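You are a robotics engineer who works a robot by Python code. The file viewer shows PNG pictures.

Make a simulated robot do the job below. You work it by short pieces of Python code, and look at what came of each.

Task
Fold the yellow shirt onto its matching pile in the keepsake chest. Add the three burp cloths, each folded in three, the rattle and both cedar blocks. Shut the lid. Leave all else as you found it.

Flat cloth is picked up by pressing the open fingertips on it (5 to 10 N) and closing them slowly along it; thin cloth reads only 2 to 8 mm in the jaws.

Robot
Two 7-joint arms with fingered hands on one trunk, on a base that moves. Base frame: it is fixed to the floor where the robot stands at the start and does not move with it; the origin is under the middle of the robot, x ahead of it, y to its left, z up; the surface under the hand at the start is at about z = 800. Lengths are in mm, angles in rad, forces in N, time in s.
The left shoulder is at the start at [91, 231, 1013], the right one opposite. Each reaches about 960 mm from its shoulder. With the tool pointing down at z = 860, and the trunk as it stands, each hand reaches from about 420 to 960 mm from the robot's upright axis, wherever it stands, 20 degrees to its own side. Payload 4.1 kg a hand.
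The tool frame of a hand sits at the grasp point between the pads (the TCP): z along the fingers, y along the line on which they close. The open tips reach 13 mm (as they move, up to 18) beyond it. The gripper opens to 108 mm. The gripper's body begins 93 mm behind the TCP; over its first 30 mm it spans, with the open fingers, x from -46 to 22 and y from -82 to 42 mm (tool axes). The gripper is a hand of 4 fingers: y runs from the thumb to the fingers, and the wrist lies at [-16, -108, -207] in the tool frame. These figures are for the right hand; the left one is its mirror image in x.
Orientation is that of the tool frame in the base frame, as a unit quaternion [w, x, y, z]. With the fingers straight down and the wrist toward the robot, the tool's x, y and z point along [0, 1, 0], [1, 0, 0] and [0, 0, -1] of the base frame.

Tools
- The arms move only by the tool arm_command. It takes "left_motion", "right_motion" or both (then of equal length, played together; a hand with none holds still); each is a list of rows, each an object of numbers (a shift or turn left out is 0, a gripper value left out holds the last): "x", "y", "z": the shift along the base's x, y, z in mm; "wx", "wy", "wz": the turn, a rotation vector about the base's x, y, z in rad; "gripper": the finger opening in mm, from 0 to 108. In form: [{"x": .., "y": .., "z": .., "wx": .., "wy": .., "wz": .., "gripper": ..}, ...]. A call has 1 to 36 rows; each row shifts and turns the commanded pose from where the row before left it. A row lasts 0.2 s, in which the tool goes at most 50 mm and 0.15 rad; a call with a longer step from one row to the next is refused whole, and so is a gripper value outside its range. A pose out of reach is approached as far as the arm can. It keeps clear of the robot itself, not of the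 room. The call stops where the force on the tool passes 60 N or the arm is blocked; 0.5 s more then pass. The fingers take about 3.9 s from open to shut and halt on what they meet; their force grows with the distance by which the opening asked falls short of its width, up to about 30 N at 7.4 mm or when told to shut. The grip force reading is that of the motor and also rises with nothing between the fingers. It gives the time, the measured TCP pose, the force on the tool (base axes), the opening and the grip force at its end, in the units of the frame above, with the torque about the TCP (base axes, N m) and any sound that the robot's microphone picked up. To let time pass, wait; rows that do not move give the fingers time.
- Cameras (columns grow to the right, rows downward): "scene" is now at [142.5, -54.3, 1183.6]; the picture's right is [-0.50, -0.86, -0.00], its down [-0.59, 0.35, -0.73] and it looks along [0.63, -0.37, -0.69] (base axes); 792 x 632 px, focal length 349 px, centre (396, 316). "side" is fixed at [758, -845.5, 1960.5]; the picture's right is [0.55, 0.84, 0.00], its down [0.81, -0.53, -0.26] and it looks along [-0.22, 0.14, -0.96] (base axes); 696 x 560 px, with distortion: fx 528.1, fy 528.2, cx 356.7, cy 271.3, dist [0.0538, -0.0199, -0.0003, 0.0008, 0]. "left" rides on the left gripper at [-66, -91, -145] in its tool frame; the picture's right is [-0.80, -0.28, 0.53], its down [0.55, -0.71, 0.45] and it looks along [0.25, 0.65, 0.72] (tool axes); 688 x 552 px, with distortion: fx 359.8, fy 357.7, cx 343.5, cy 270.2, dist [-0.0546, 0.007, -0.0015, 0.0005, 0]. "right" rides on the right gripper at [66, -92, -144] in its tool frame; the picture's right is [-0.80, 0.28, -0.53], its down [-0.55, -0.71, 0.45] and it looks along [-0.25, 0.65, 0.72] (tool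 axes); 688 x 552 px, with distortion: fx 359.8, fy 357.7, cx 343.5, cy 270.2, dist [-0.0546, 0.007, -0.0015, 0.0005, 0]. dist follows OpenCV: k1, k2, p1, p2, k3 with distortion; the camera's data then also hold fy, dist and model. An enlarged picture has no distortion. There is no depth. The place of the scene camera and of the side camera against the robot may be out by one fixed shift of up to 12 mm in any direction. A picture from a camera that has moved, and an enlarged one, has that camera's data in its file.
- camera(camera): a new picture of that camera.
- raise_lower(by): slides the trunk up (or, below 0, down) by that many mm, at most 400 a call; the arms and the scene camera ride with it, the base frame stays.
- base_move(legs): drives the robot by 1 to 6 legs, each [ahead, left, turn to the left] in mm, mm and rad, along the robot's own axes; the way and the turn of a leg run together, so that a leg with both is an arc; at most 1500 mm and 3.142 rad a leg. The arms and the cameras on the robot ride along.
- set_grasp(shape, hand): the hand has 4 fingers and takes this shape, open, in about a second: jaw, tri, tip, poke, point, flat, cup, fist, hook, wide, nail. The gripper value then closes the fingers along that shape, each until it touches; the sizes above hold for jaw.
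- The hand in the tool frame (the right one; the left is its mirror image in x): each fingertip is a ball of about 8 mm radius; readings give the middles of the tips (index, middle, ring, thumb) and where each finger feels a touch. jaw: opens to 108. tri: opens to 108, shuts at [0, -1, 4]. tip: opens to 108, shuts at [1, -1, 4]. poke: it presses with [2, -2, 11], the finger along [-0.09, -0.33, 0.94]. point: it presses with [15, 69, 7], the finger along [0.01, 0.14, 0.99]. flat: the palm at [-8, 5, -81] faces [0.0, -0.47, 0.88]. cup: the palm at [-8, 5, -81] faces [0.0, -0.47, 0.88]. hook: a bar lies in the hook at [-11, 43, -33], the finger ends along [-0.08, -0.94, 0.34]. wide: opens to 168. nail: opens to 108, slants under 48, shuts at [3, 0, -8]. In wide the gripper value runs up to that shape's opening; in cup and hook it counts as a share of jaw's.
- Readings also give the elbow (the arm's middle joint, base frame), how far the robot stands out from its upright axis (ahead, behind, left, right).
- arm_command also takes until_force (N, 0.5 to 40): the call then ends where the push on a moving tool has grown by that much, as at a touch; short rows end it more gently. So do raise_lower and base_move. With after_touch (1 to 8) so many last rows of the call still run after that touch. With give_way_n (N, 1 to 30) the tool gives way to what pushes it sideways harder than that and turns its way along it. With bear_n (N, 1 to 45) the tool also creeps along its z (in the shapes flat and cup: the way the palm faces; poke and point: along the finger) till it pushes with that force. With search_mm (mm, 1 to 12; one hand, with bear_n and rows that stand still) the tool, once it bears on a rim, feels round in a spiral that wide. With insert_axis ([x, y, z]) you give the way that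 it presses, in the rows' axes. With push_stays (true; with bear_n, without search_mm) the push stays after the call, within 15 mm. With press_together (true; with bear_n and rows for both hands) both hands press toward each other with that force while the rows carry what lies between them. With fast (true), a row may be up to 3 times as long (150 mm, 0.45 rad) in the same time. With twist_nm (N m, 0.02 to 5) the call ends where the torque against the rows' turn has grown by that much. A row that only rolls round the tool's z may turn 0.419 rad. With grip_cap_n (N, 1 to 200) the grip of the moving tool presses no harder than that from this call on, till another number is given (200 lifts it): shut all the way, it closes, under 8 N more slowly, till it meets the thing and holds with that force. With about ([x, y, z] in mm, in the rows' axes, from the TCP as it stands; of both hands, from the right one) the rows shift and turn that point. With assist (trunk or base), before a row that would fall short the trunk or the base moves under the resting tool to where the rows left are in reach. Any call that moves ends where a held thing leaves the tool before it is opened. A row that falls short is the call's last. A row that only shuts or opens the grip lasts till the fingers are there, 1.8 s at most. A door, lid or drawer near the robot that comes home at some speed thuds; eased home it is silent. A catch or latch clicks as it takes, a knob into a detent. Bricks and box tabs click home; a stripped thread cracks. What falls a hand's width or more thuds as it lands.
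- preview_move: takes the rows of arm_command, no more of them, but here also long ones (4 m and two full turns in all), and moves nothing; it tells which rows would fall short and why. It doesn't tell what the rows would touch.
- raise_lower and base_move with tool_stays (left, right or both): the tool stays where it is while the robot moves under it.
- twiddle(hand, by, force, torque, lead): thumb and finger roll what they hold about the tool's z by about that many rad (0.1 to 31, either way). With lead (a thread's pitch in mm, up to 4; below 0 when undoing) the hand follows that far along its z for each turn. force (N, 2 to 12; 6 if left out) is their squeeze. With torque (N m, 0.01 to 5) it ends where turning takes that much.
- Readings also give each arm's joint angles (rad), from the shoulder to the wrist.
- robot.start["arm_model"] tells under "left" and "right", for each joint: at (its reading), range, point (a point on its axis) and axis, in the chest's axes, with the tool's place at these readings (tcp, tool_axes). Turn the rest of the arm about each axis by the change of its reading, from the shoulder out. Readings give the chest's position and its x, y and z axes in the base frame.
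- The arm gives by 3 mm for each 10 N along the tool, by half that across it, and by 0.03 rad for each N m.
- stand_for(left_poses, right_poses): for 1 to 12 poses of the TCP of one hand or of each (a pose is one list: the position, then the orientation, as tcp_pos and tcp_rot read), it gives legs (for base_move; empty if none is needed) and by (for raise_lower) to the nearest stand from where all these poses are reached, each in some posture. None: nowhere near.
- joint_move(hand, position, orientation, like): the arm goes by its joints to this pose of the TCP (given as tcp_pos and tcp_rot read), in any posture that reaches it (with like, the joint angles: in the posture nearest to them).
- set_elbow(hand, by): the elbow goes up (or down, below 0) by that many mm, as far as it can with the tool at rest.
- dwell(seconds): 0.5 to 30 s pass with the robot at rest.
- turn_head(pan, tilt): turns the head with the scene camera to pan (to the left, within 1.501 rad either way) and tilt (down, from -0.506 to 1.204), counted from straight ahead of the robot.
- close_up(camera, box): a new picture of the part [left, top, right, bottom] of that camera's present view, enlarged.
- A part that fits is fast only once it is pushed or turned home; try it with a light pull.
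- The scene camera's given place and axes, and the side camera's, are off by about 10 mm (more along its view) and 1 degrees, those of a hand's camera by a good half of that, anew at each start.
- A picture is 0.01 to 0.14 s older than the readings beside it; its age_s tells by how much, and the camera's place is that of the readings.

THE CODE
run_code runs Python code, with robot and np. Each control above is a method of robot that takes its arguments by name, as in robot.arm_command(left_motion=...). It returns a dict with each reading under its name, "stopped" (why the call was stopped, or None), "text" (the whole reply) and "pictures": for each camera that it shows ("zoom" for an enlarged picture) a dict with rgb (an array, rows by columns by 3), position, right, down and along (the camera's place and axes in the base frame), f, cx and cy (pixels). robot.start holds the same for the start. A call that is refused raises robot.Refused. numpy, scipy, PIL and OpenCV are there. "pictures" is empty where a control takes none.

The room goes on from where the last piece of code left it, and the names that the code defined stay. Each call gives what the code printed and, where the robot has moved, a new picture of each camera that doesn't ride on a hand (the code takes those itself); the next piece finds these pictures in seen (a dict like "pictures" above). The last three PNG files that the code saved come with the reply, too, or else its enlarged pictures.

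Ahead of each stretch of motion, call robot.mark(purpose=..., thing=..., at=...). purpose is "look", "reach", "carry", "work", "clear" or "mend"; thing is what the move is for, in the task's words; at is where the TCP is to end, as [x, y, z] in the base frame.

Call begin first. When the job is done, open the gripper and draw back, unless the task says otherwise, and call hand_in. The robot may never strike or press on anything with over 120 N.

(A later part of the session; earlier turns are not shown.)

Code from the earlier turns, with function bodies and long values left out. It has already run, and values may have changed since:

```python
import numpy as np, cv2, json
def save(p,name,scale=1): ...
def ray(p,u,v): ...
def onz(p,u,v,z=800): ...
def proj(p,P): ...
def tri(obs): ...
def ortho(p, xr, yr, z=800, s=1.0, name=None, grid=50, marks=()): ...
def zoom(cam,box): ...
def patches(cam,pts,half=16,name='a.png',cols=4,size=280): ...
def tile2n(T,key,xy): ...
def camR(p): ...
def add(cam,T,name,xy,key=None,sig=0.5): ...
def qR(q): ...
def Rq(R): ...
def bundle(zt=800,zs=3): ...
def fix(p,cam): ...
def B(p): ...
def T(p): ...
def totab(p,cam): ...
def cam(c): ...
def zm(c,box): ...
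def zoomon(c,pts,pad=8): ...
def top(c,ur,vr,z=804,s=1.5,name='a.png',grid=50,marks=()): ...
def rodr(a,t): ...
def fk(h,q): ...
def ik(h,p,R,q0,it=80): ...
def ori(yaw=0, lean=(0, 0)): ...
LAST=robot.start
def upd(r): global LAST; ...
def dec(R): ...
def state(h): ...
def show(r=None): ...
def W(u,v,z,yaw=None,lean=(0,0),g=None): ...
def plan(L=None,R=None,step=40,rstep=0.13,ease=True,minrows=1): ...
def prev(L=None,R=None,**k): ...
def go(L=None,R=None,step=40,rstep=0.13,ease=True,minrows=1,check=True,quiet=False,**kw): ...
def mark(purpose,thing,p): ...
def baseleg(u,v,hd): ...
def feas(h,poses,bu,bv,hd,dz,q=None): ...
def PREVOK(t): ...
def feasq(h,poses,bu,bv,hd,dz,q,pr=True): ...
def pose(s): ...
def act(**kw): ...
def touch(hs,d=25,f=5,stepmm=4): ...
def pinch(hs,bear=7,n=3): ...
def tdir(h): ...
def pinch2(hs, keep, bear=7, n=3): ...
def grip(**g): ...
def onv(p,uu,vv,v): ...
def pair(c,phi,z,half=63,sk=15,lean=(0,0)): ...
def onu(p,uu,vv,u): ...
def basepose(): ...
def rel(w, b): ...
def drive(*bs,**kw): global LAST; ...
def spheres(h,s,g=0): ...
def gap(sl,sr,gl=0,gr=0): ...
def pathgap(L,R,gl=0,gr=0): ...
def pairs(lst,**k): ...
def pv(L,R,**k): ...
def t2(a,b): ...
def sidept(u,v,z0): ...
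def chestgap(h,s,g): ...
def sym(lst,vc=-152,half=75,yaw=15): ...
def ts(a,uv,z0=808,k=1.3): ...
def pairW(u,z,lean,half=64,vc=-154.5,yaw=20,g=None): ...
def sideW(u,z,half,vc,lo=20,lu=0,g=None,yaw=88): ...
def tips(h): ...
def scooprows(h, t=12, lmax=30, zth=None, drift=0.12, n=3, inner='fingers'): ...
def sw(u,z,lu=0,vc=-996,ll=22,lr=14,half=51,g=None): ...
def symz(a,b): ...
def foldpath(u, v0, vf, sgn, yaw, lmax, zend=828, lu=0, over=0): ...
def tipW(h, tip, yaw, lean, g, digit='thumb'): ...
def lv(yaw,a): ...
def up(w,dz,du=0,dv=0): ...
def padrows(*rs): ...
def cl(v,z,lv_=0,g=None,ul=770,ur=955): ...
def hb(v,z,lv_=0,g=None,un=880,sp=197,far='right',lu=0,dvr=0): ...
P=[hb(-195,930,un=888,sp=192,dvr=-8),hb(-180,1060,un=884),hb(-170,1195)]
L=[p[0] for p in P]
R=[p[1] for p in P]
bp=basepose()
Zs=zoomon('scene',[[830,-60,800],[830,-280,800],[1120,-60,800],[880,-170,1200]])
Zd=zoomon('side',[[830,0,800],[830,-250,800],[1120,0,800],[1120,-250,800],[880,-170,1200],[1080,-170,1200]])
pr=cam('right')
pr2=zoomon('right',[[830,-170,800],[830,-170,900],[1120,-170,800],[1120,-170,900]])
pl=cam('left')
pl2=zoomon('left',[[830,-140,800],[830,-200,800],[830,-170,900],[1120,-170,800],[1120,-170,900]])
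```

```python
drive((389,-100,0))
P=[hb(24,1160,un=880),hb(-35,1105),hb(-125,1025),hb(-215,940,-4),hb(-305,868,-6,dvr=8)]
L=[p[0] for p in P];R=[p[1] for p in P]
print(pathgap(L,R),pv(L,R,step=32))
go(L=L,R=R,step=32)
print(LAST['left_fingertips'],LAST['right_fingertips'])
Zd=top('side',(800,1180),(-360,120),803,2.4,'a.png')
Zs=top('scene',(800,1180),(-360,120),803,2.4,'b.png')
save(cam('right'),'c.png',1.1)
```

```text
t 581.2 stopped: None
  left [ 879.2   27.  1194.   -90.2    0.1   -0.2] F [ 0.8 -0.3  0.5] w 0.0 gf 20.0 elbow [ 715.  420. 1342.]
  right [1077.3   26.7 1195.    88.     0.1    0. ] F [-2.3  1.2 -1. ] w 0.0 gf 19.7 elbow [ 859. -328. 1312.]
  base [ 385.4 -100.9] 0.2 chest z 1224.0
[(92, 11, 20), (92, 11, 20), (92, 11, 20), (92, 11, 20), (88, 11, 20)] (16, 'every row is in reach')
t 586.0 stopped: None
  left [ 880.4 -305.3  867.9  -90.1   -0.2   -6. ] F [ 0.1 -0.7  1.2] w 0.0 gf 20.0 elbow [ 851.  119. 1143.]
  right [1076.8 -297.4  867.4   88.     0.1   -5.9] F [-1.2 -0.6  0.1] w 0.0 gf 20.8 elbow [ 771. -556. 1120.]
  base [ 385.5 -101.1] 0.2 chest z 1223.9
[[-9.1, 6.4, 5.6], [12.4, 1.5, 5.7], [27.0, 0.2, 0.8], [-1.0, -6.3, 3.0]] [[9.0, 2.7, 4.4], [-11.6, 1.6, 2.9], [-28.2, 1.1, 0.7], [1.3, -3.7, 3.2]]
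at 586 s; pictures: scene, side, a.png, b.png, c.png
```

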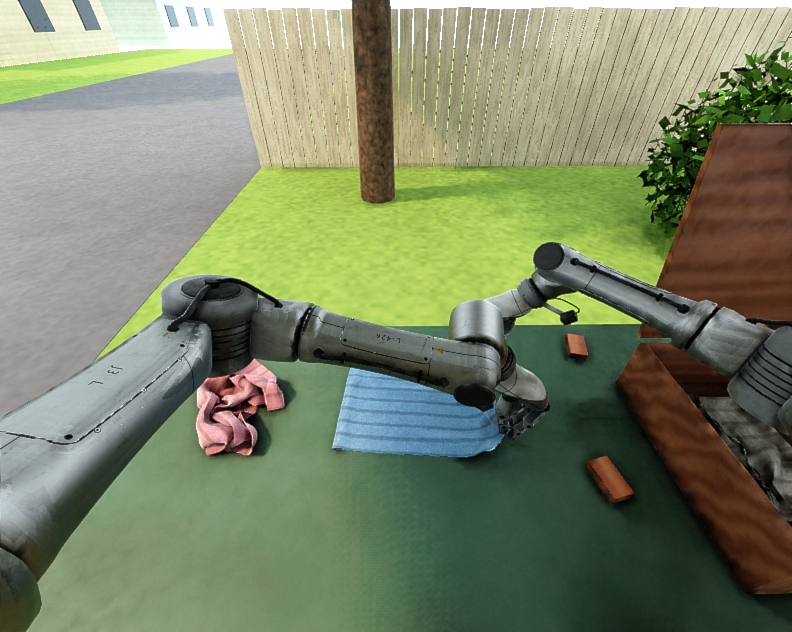

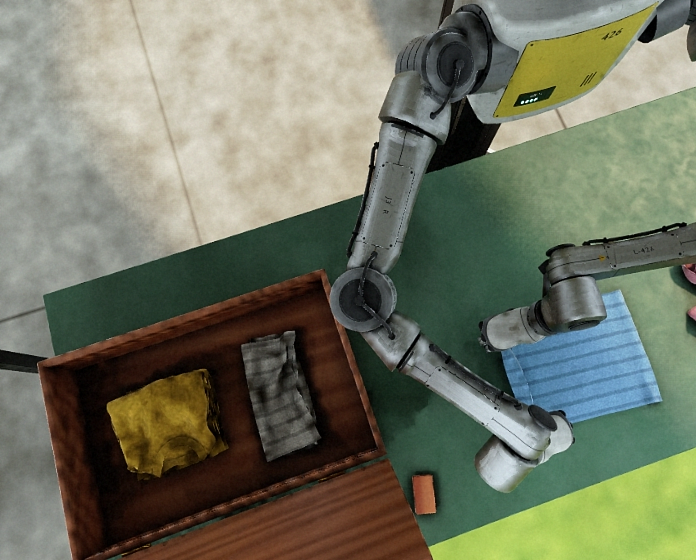

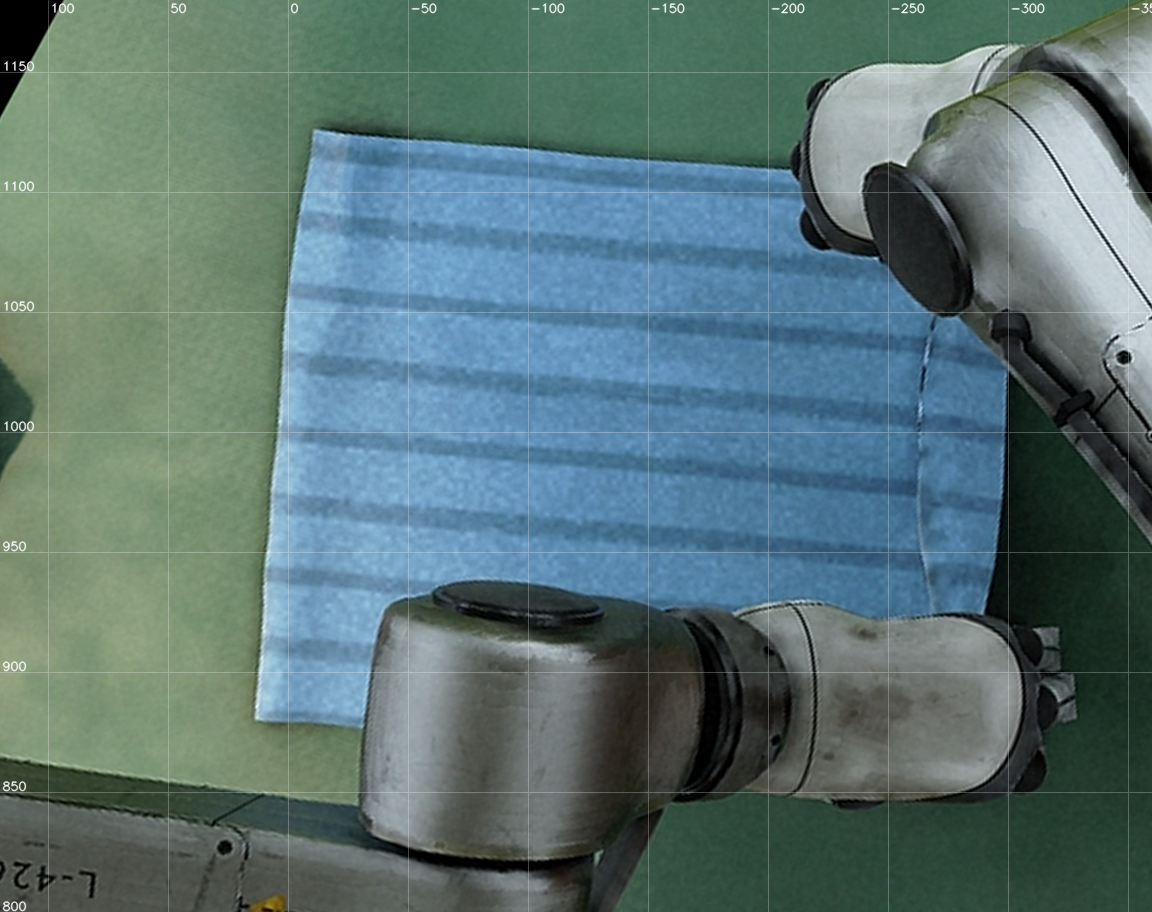

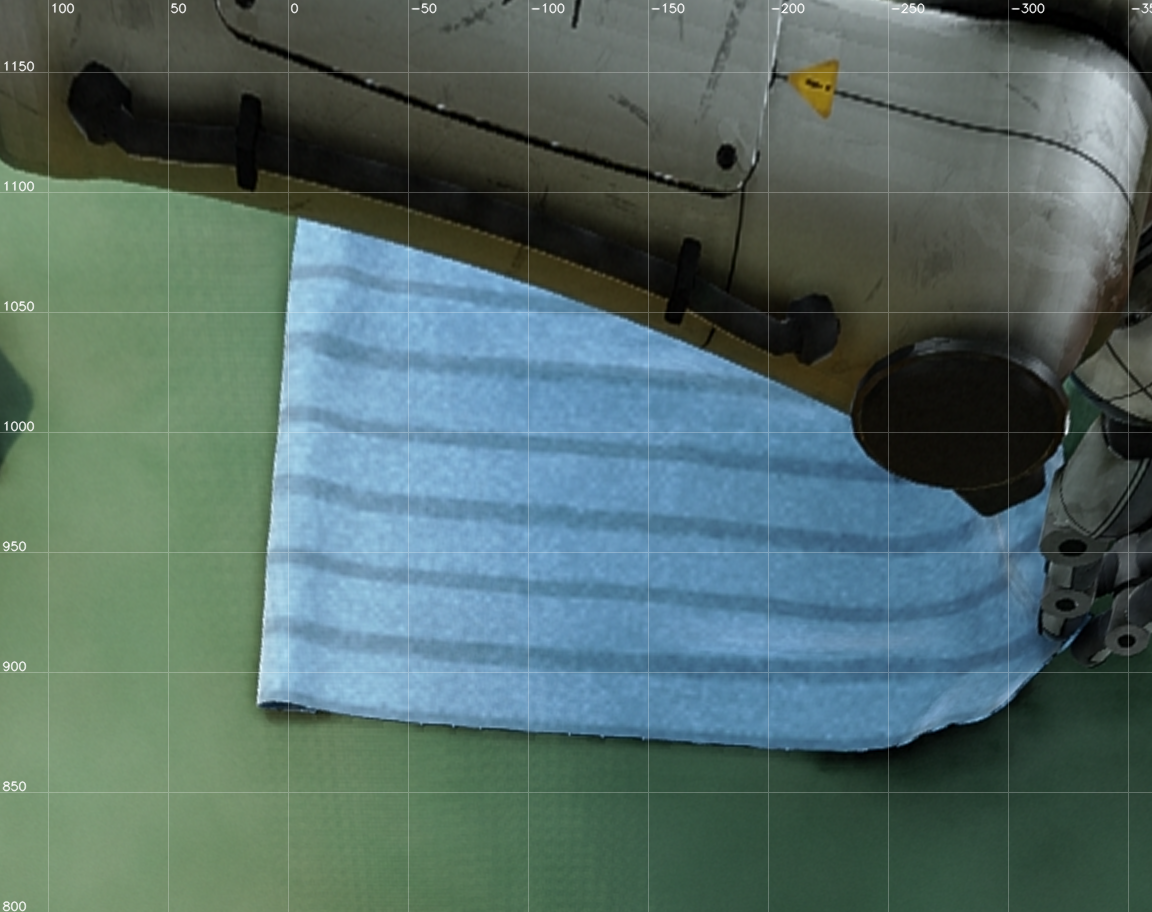

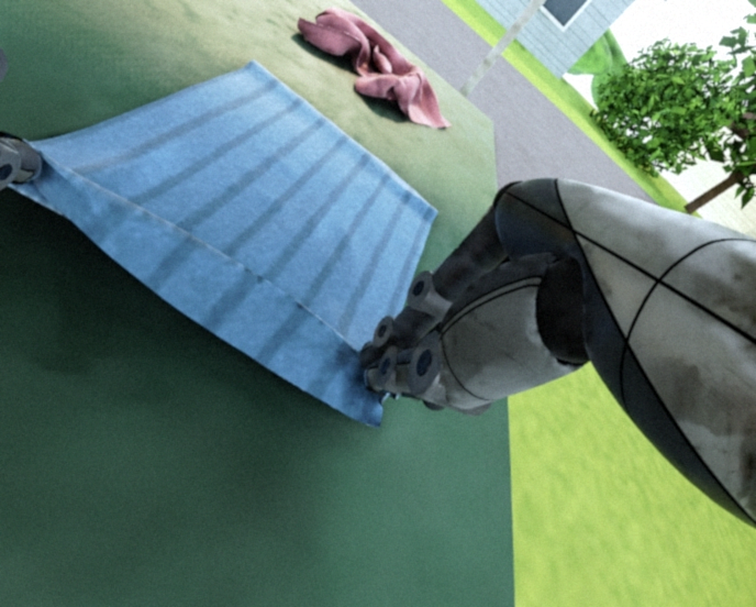

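```python
import inspect
print(state('left'),state('right'))
```

```text
[ 880.38621328 -305.28775846  867.9         -90.14797055   -0.15478669   -6.03114809] [1076.81020707 -297.38493227  867.4          88.00161982    0.07705693   -5.87485906]
at 586 s; pictures: none, as the robot has not moved
```

```python
p=top('scene',(800,1200),(-420,120),804,2.0,'a.png')
p2=top('side',(800,1200),(-420,120),804,2.0,'b.png')
save(cam('scene'),'c.png',1.3)
```

```text
at 586 s; pictures: a.png, b.png, c.png
```

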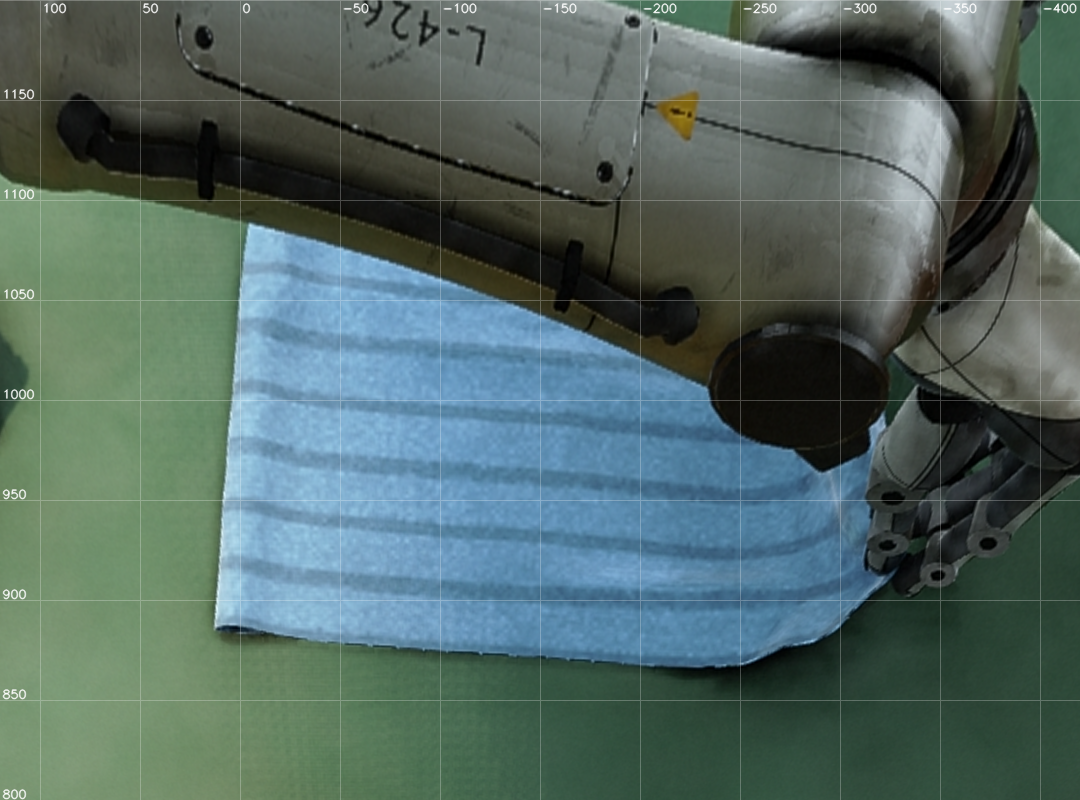

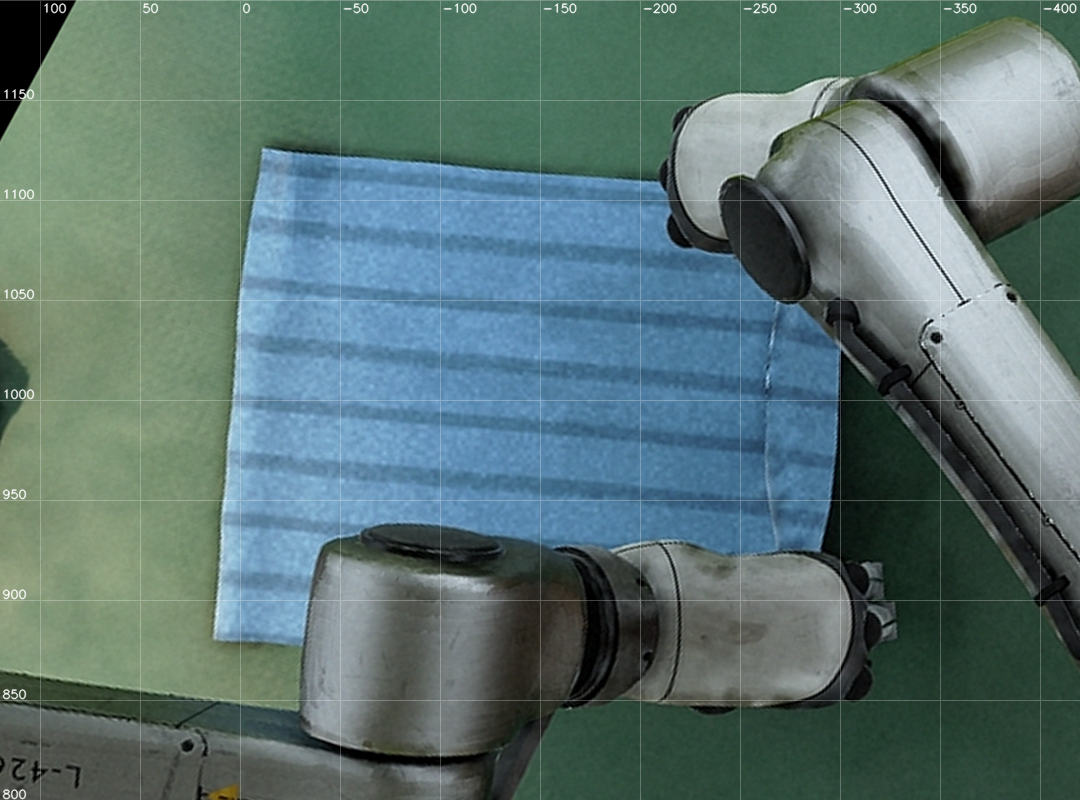

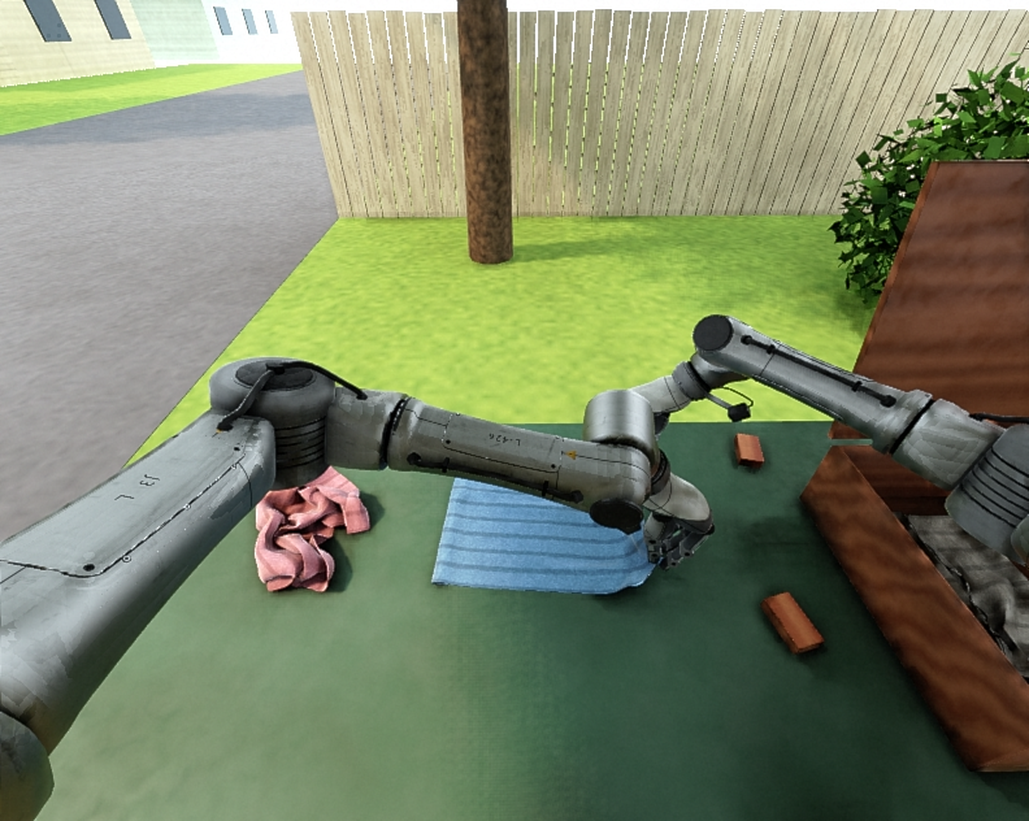

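```python
p=zoomon('scene',[[860,40,800],[920,-70,820]]);save(p,'a.png',1)
save(cam('left'),'b.png',1.3);save(cam('right'),'c.png',1.3)
```

```text
at 586 s; pictures: a.png, b.png, c.png
```

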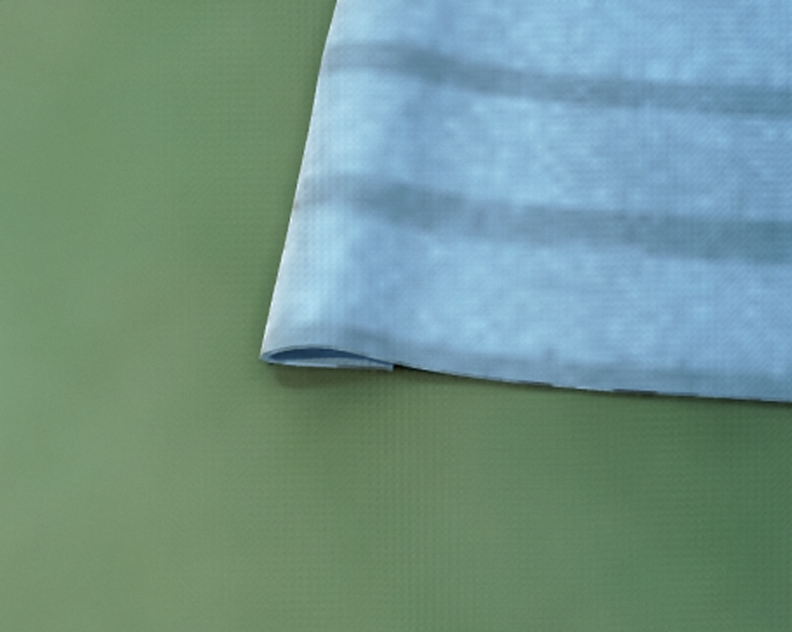

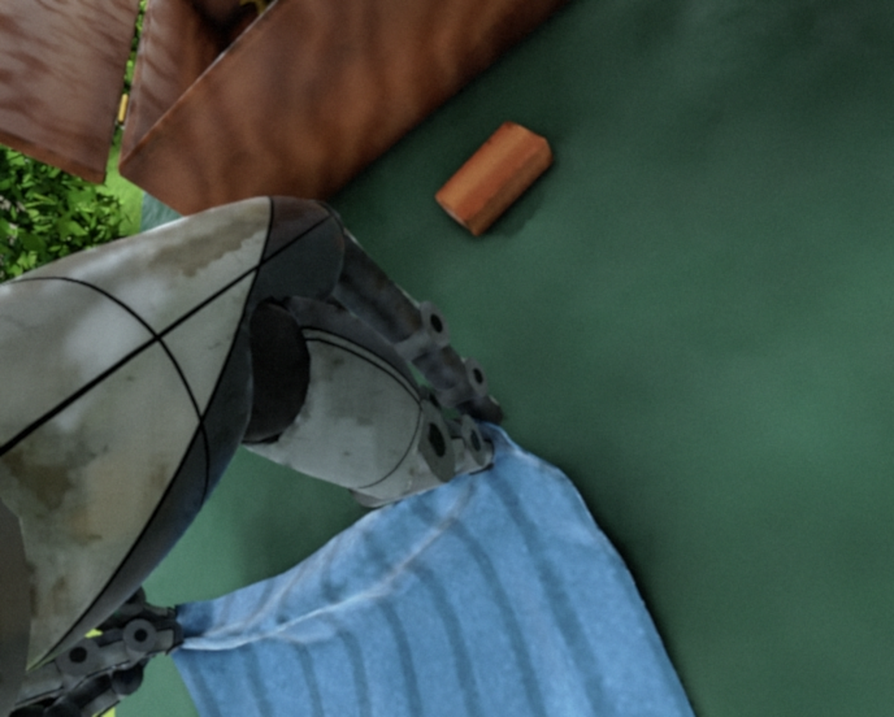

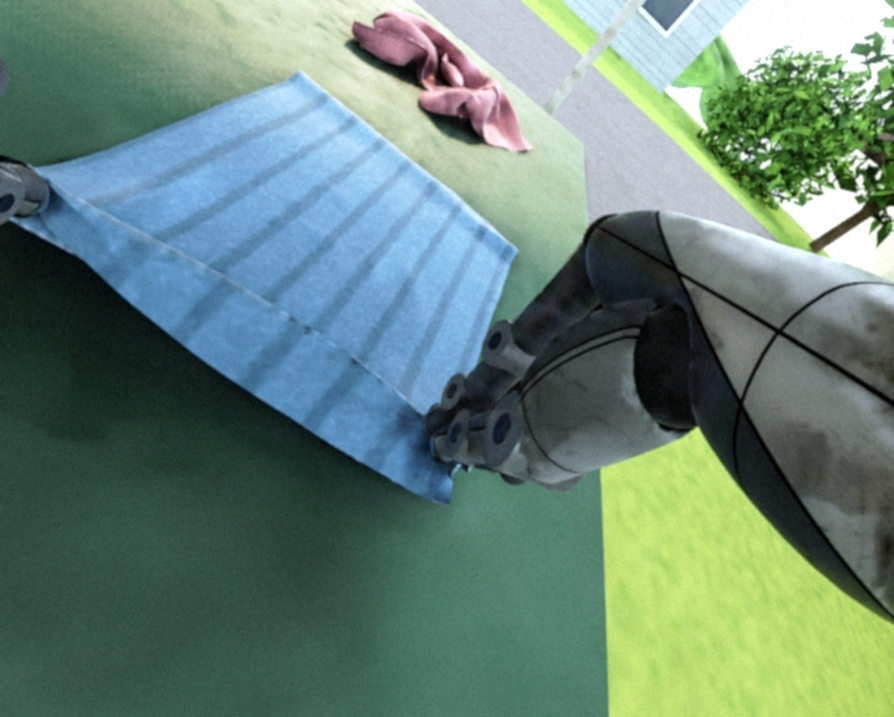

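```python
print(T(LAST['right_elbow']),T(LAST['left_elbow']))
L=[W(876,-375,858,-90,(0,-6))];R=[W(1073,-371,858,88,(0,-6))]
print(pv(L,R))
```

```text
[ 771.45532175 -556.45097406 1120.        ] [ 850.70894552  118.7614837  1143.        ]
(2, 'every row is in reach')
at 586 s; pictures: scene, side
```

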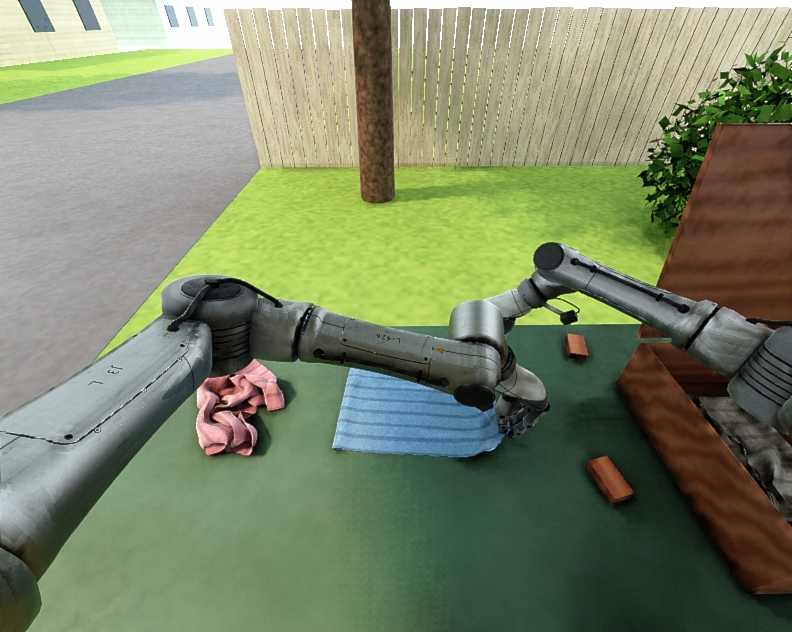

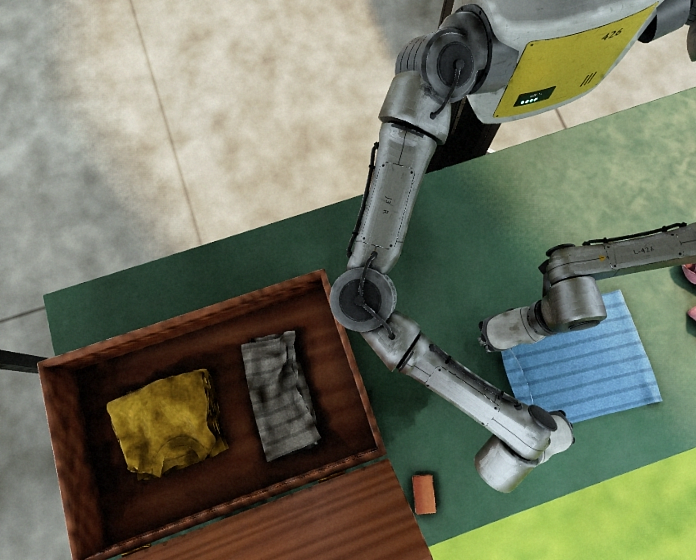

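```python
mark('work','blue burp cloth',[876,-375,858])
go(L,R,step=14)
p=top('scene',(800,1200),(-460,80),804,2.0,'a.png')
p2=top('side',(800,1200),(-460,80),804,2.0,'b.png')
p=zoomon('scene',[[850,0,800],[920,-130,820]]);save(p,'c.png',1)
```

```text
t 588.3 stopped: None
  left [ 875.8 -375.3  858.4  -89.7    0.1   -6.2] F [ 1.  -0.   0.2] w 0.0 gf 19.4 elbow [ 839.   48. 1139.]
  right [1072.7 -371.2  858.3   88.     0.1   -6. ] F [-1.9  0.8 -1.2] w 0.0 gf 19.9 elbow [ 753. -580. 1119.]
  base [ 385.4 -101. ] 0.2 chest z 1223.8
at 588 s; pictures: scene, side, a.png, b.png, c.png
```

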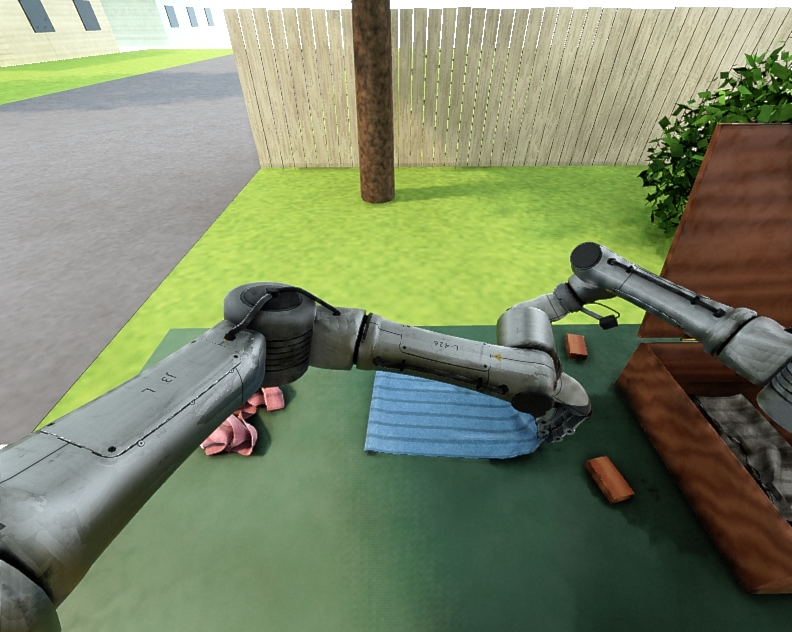

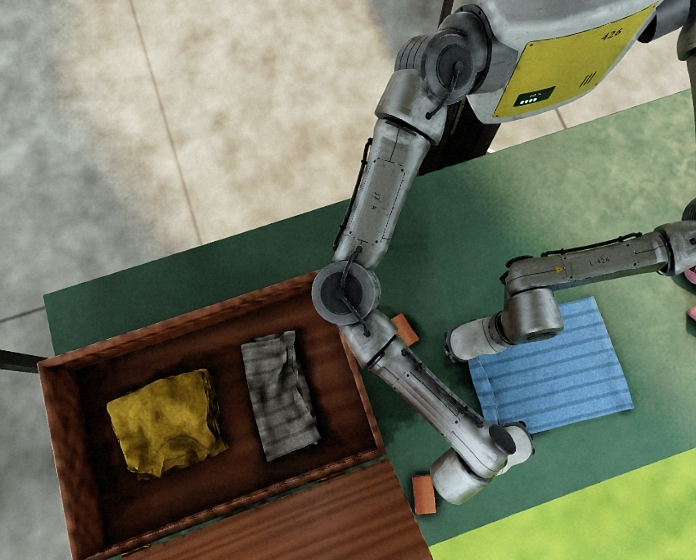

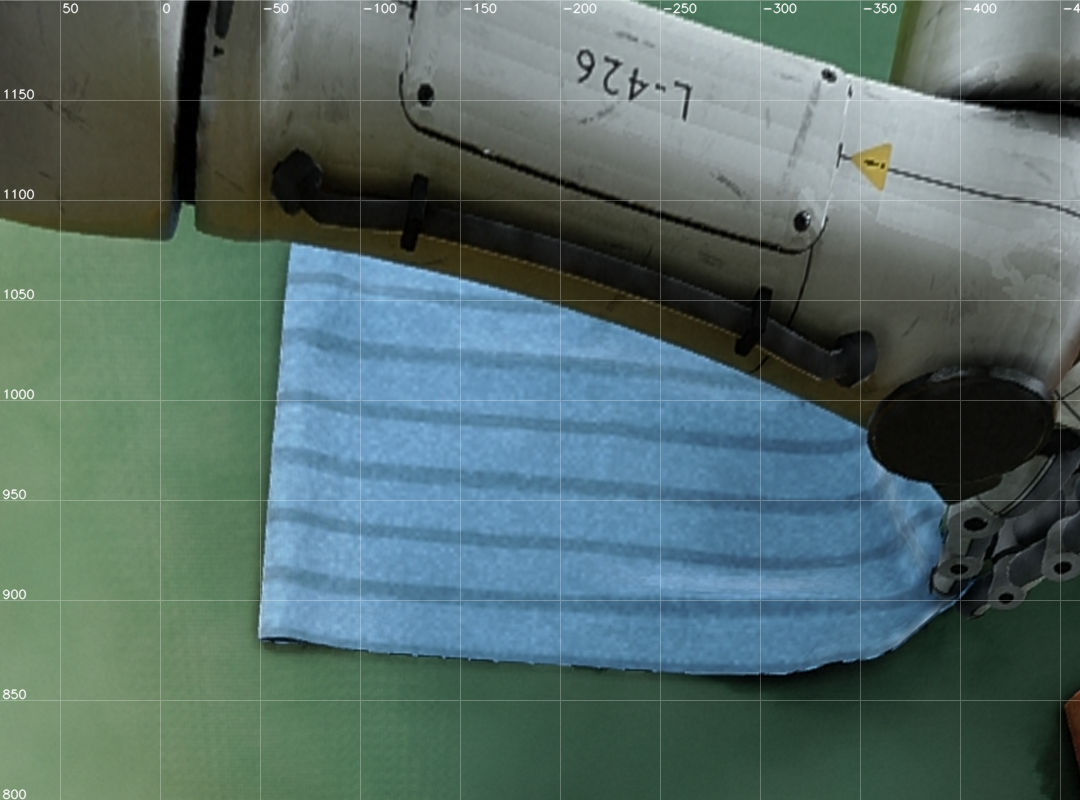

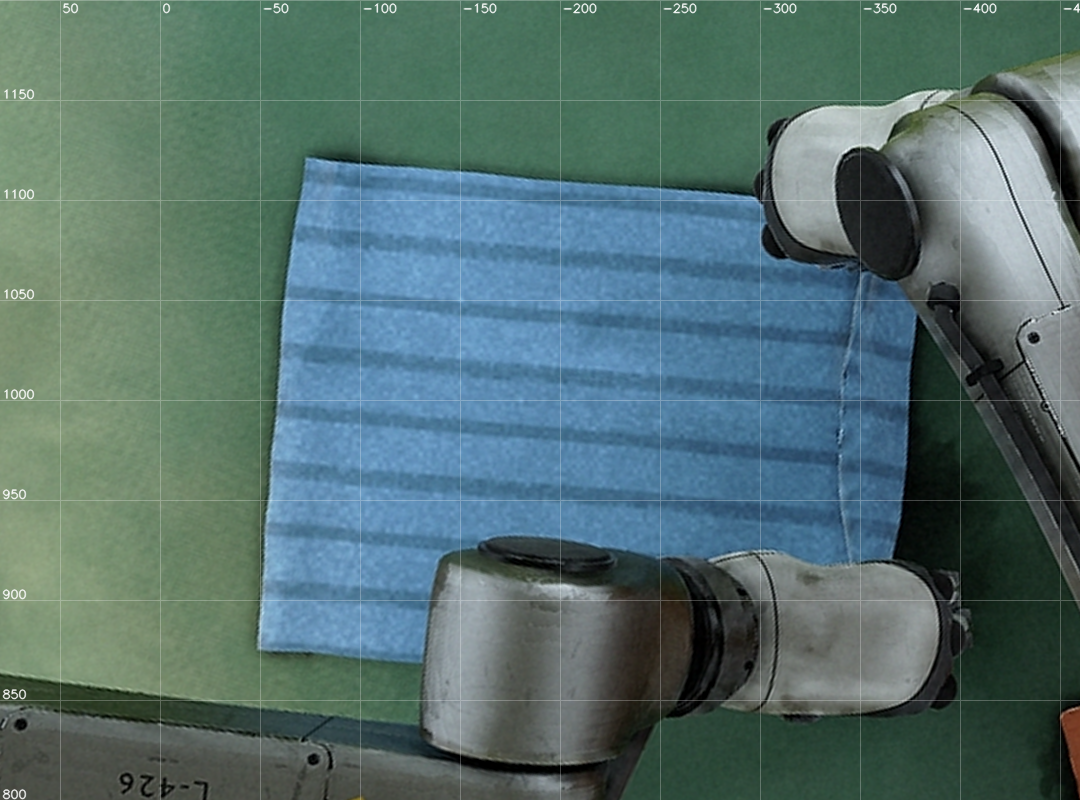

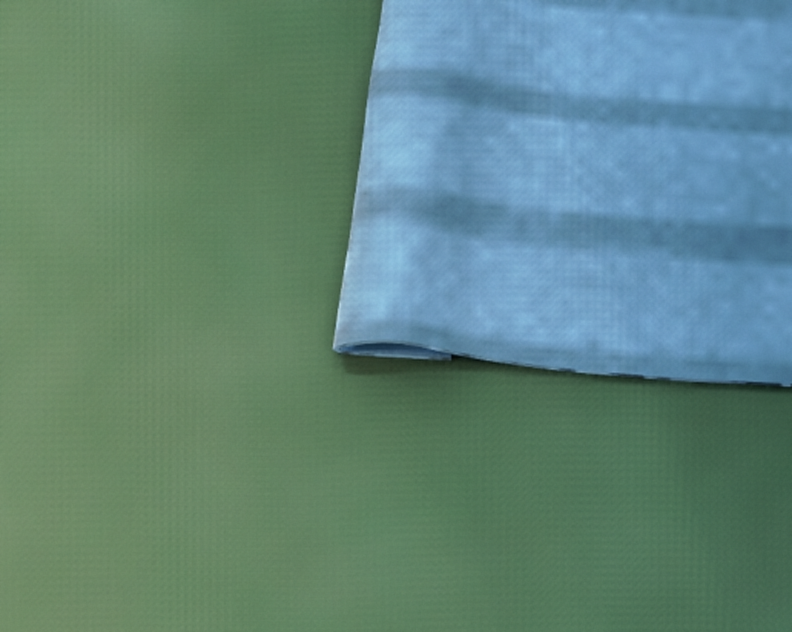

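```python
pts=[(-210,1020,-2),(-60,1165,0),(35,1188,0)]
L=[hb(v,z,l,dvr=3)[0] for v,z,l in pts];R=[hb(v,z,l,dvr=3)[1] for v,z,l in pts]
print(pv(L,R,step=30),pathgap(L,R))
mark('mend','blue burp cloth',[880,35,1188])
go(L,R,step=30)
save(cam('scene'),'a.png',1.3);save(cam('left'),'b.png',1.2);save(cam('right'),'c.png',1.2)
```

```text
(19, 'every row is in reach') [(90, 11, 20), (91, 11, 20), (91, 11, 20)]
t 593.5 stopped: None
  left [ 879.8   36.1 1187.9  -90.1   -0.1   -0. ] F [ 0.3 -0.7  0.8] w 0.0 gf 19.8 elbow [ 713.  427. 1323.]
  right [1077.1   39.7 1188.    88.    -0.4   -0.4] F [-0.6  0.4 -1.1] w 0.0 gf 19.7 elbow [ 859. -319. 1310.]
  base [ 385.4 -101. ] 0.2 chest z 1224.9
at 595 s; pictures: scene, side, a.png, b.png, c.png
```

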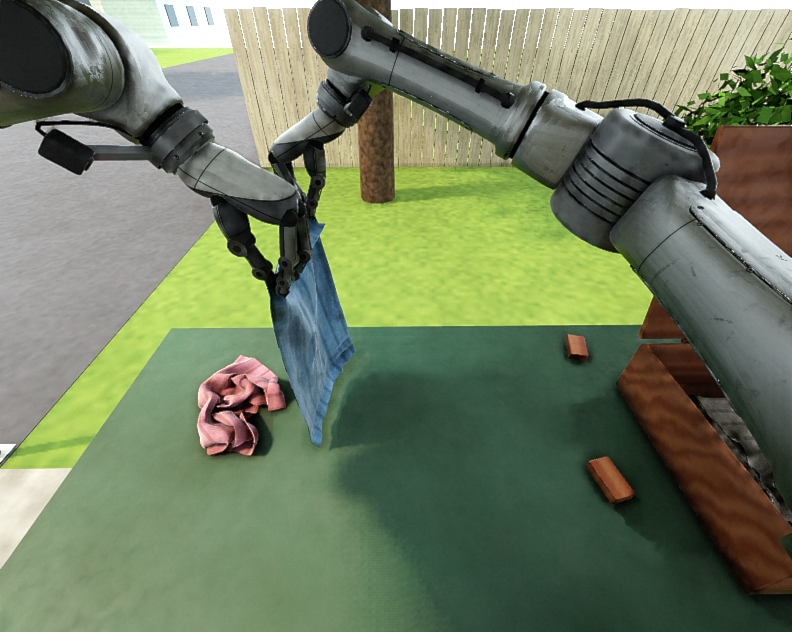

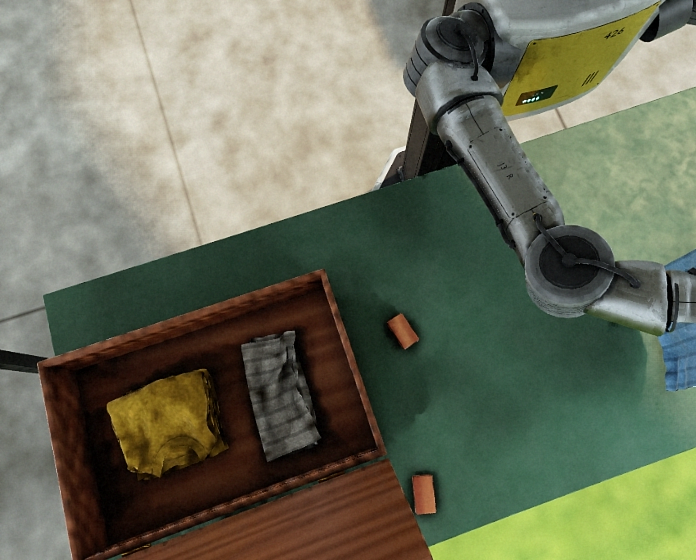

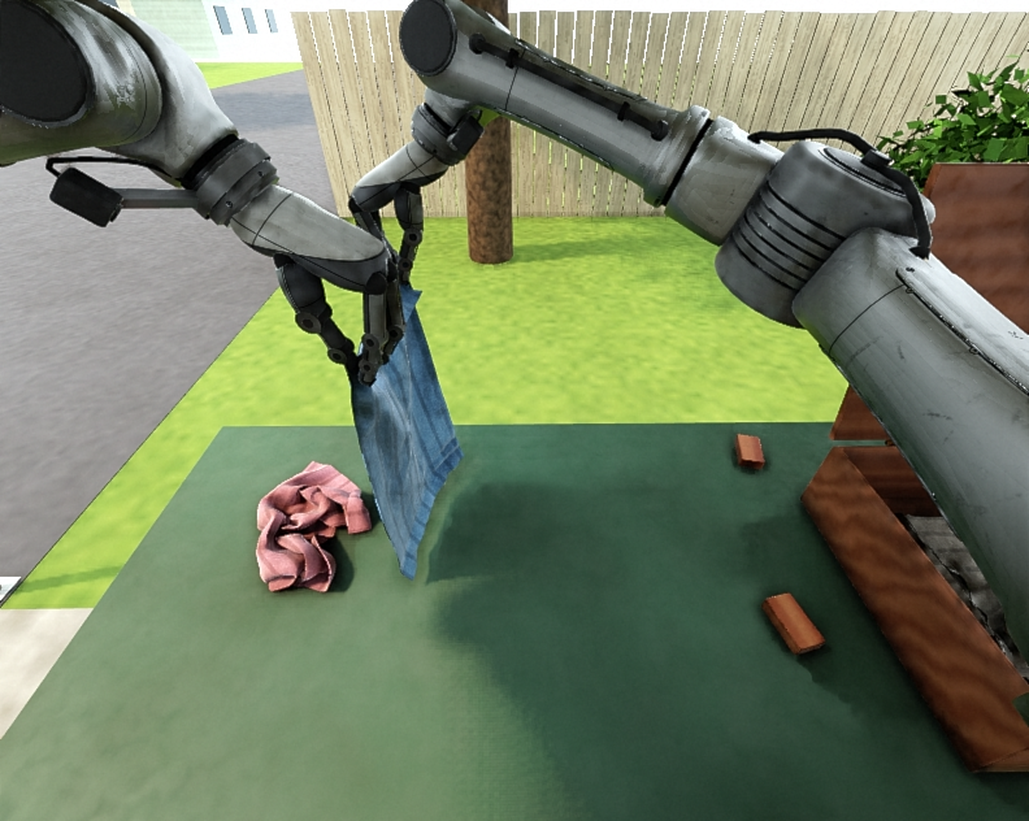

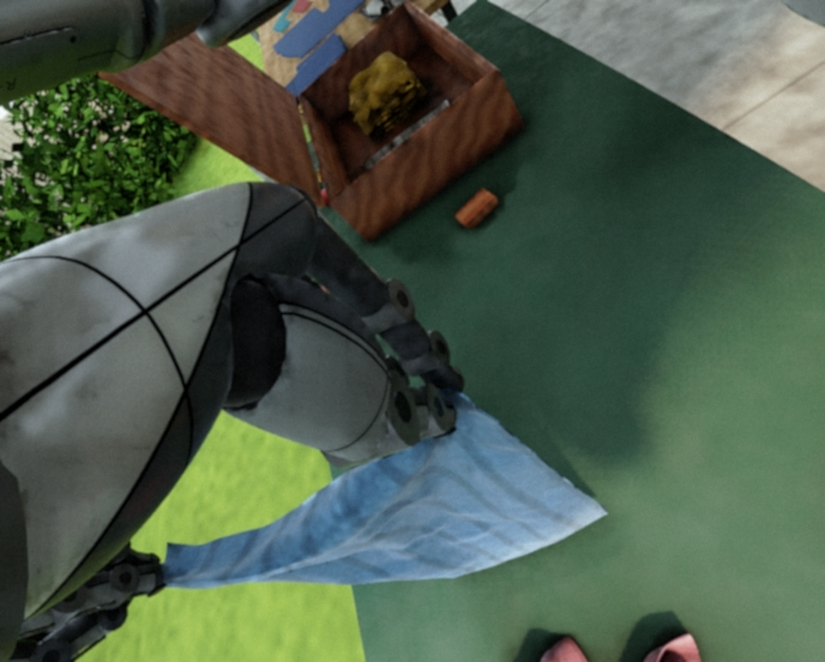

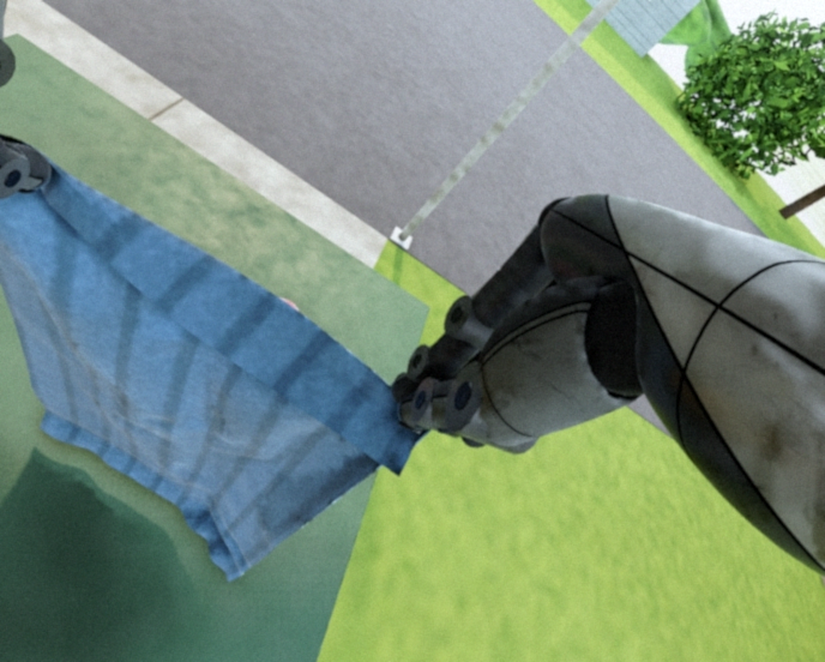

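```python
pS=zm('scene',[285,320,385,460]);save(pS,'a.png',1.2)
pR=zm('right',[15,310,235,500]);save(pR,'b.png',1.2)
pD=zm('side',[616,230,696,410]);save(pD,'c.png',1.2)
print(pS['rgb'].shape,pR['rgb'].shape,pD['rgb'].shape)
```

```text
(632, 792, 3) (548, 688, 3) (562, 696, 3)
at 598 s; pictures: a.png, b.png, c.png
```

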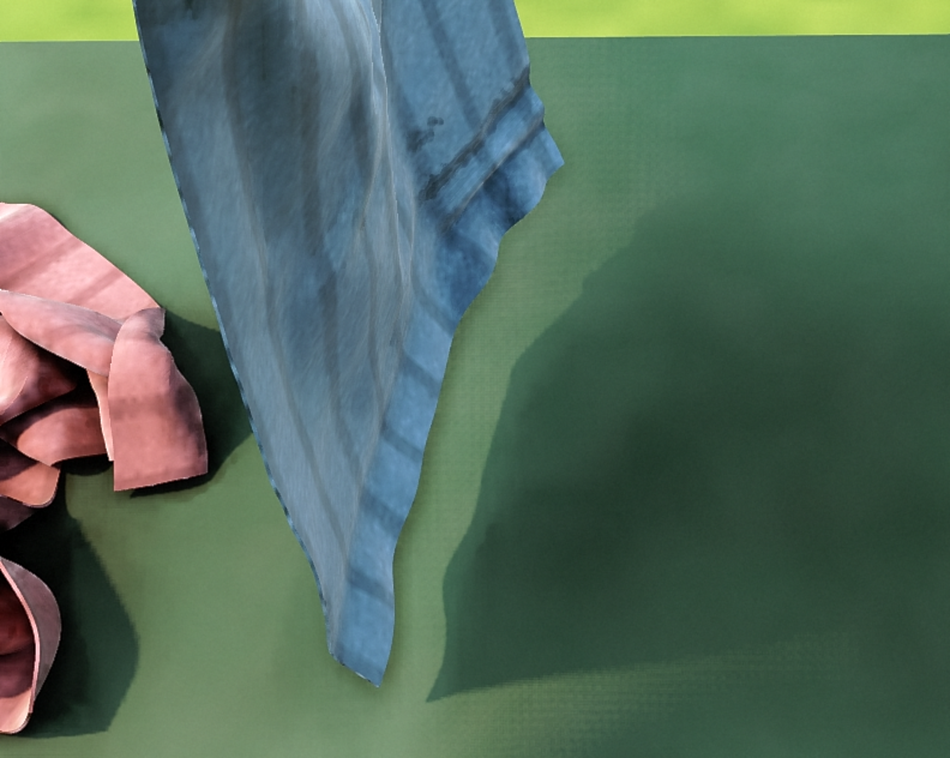

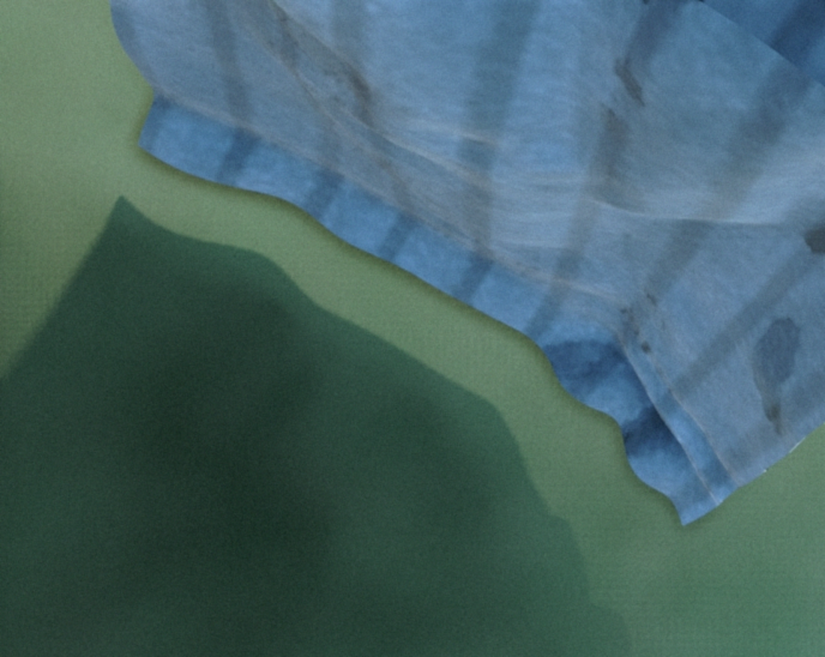

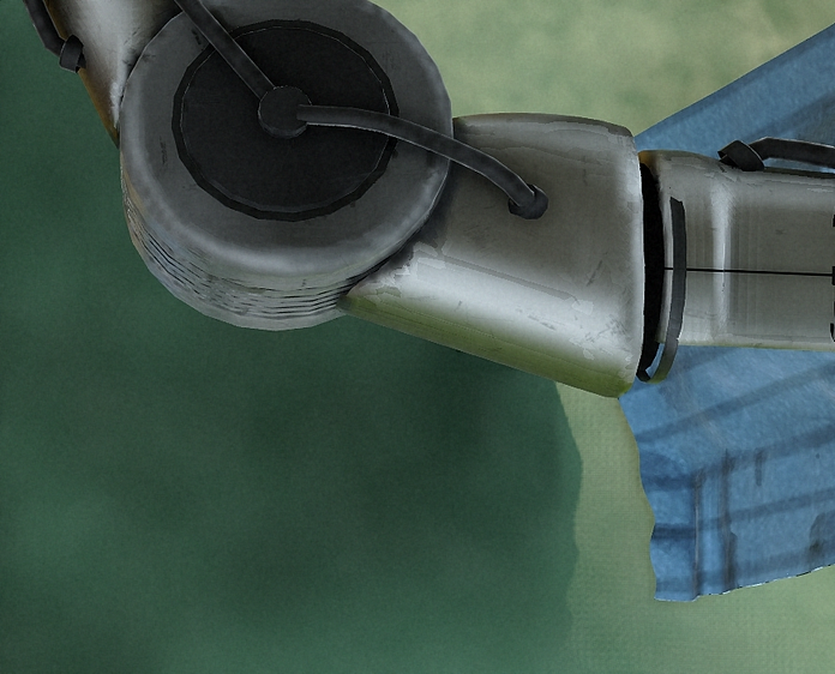

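```python
k=1/1.2
print('near tip',tri([(pS,380*k,686*k),(pR,140*k,148*k)]))
print('near crease',tri([(pS,329*k,655*k),(pR,158*k,94*k)]))
print('far tip',tri([(pS,564*k,163*k),(pR,683*k,524*k),(pD,657*k,600*k)]))
print('far crease',tri([(pS,544*k,122*k),(pR,716*k,503*k),(pD,695*k,597*k)]))
```

```text
near tip (array([881.16091515,  41.44627357, 820.97074188]), [2.1, 2.1])
near crease (array([879.25661597,  54.34414694, 844.41335221]), [1.7, 1.7])
far tip (array([1107.78962409,   -3.61711836,  842.12088831]), [2.1, 2.9, 0.9])
far crease (array([1109.91583606,    3.314966  ,  865.11502646]), [2.2, 2.6, 0.5])
at 598 s; pictures: none, as the robot has not moved
```

```python
pts=[(0,1168,0,-14,3),(-45,1143,0,-16,4),(-98,1102,0,-15,5),(-205,1000,-2,-10,9),(-328,866,-6,0,13)]
L=[];R=[]
for v,z,l,dz,dv in pts:
    a,b=hb(v,z,l,dvr=dv,un=876,sp=196);L.append(a);R.append(up(b,dz))
print(pv(L,R,step=24),pathgap(L,R))
mark('work','blue burp cloth',[876,-328,866])
go(L,R,step=24)
p=top('scene',(800,1200),(-420,120),804,2.0,'a.png')
p2=top('side',(800,1200),(-420,120),804,2.0,'b.png')
save(cam('right'),'c.png',1.2)
```

```text
(22, 'every row is in reach') [(85, 11, 20), (84, 11, 20), (83, 11, 20), (83, 11, 20), (83, 11, 20)]
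t 603.7 stopped: None
  left [ 876.2 -328.4  866.3  -90.     0.1   -5.8] F [ 0.6 -1.4  0.7] w 0.0 gf 20.1 elbow [ 848.   97. 1136.]
  right [1072.5 -316.   865.8   88.1    0.3   -5.9] F [-3.1 -1.  -1.1] w 0.0 gf 20.0 elbow [ 766. -566. 1123.]
  base [ 385.4 -101.1] 0.2 chest z 1223.8
at 604 s; pictures: scene, side, a.png, b.png, c.png
```

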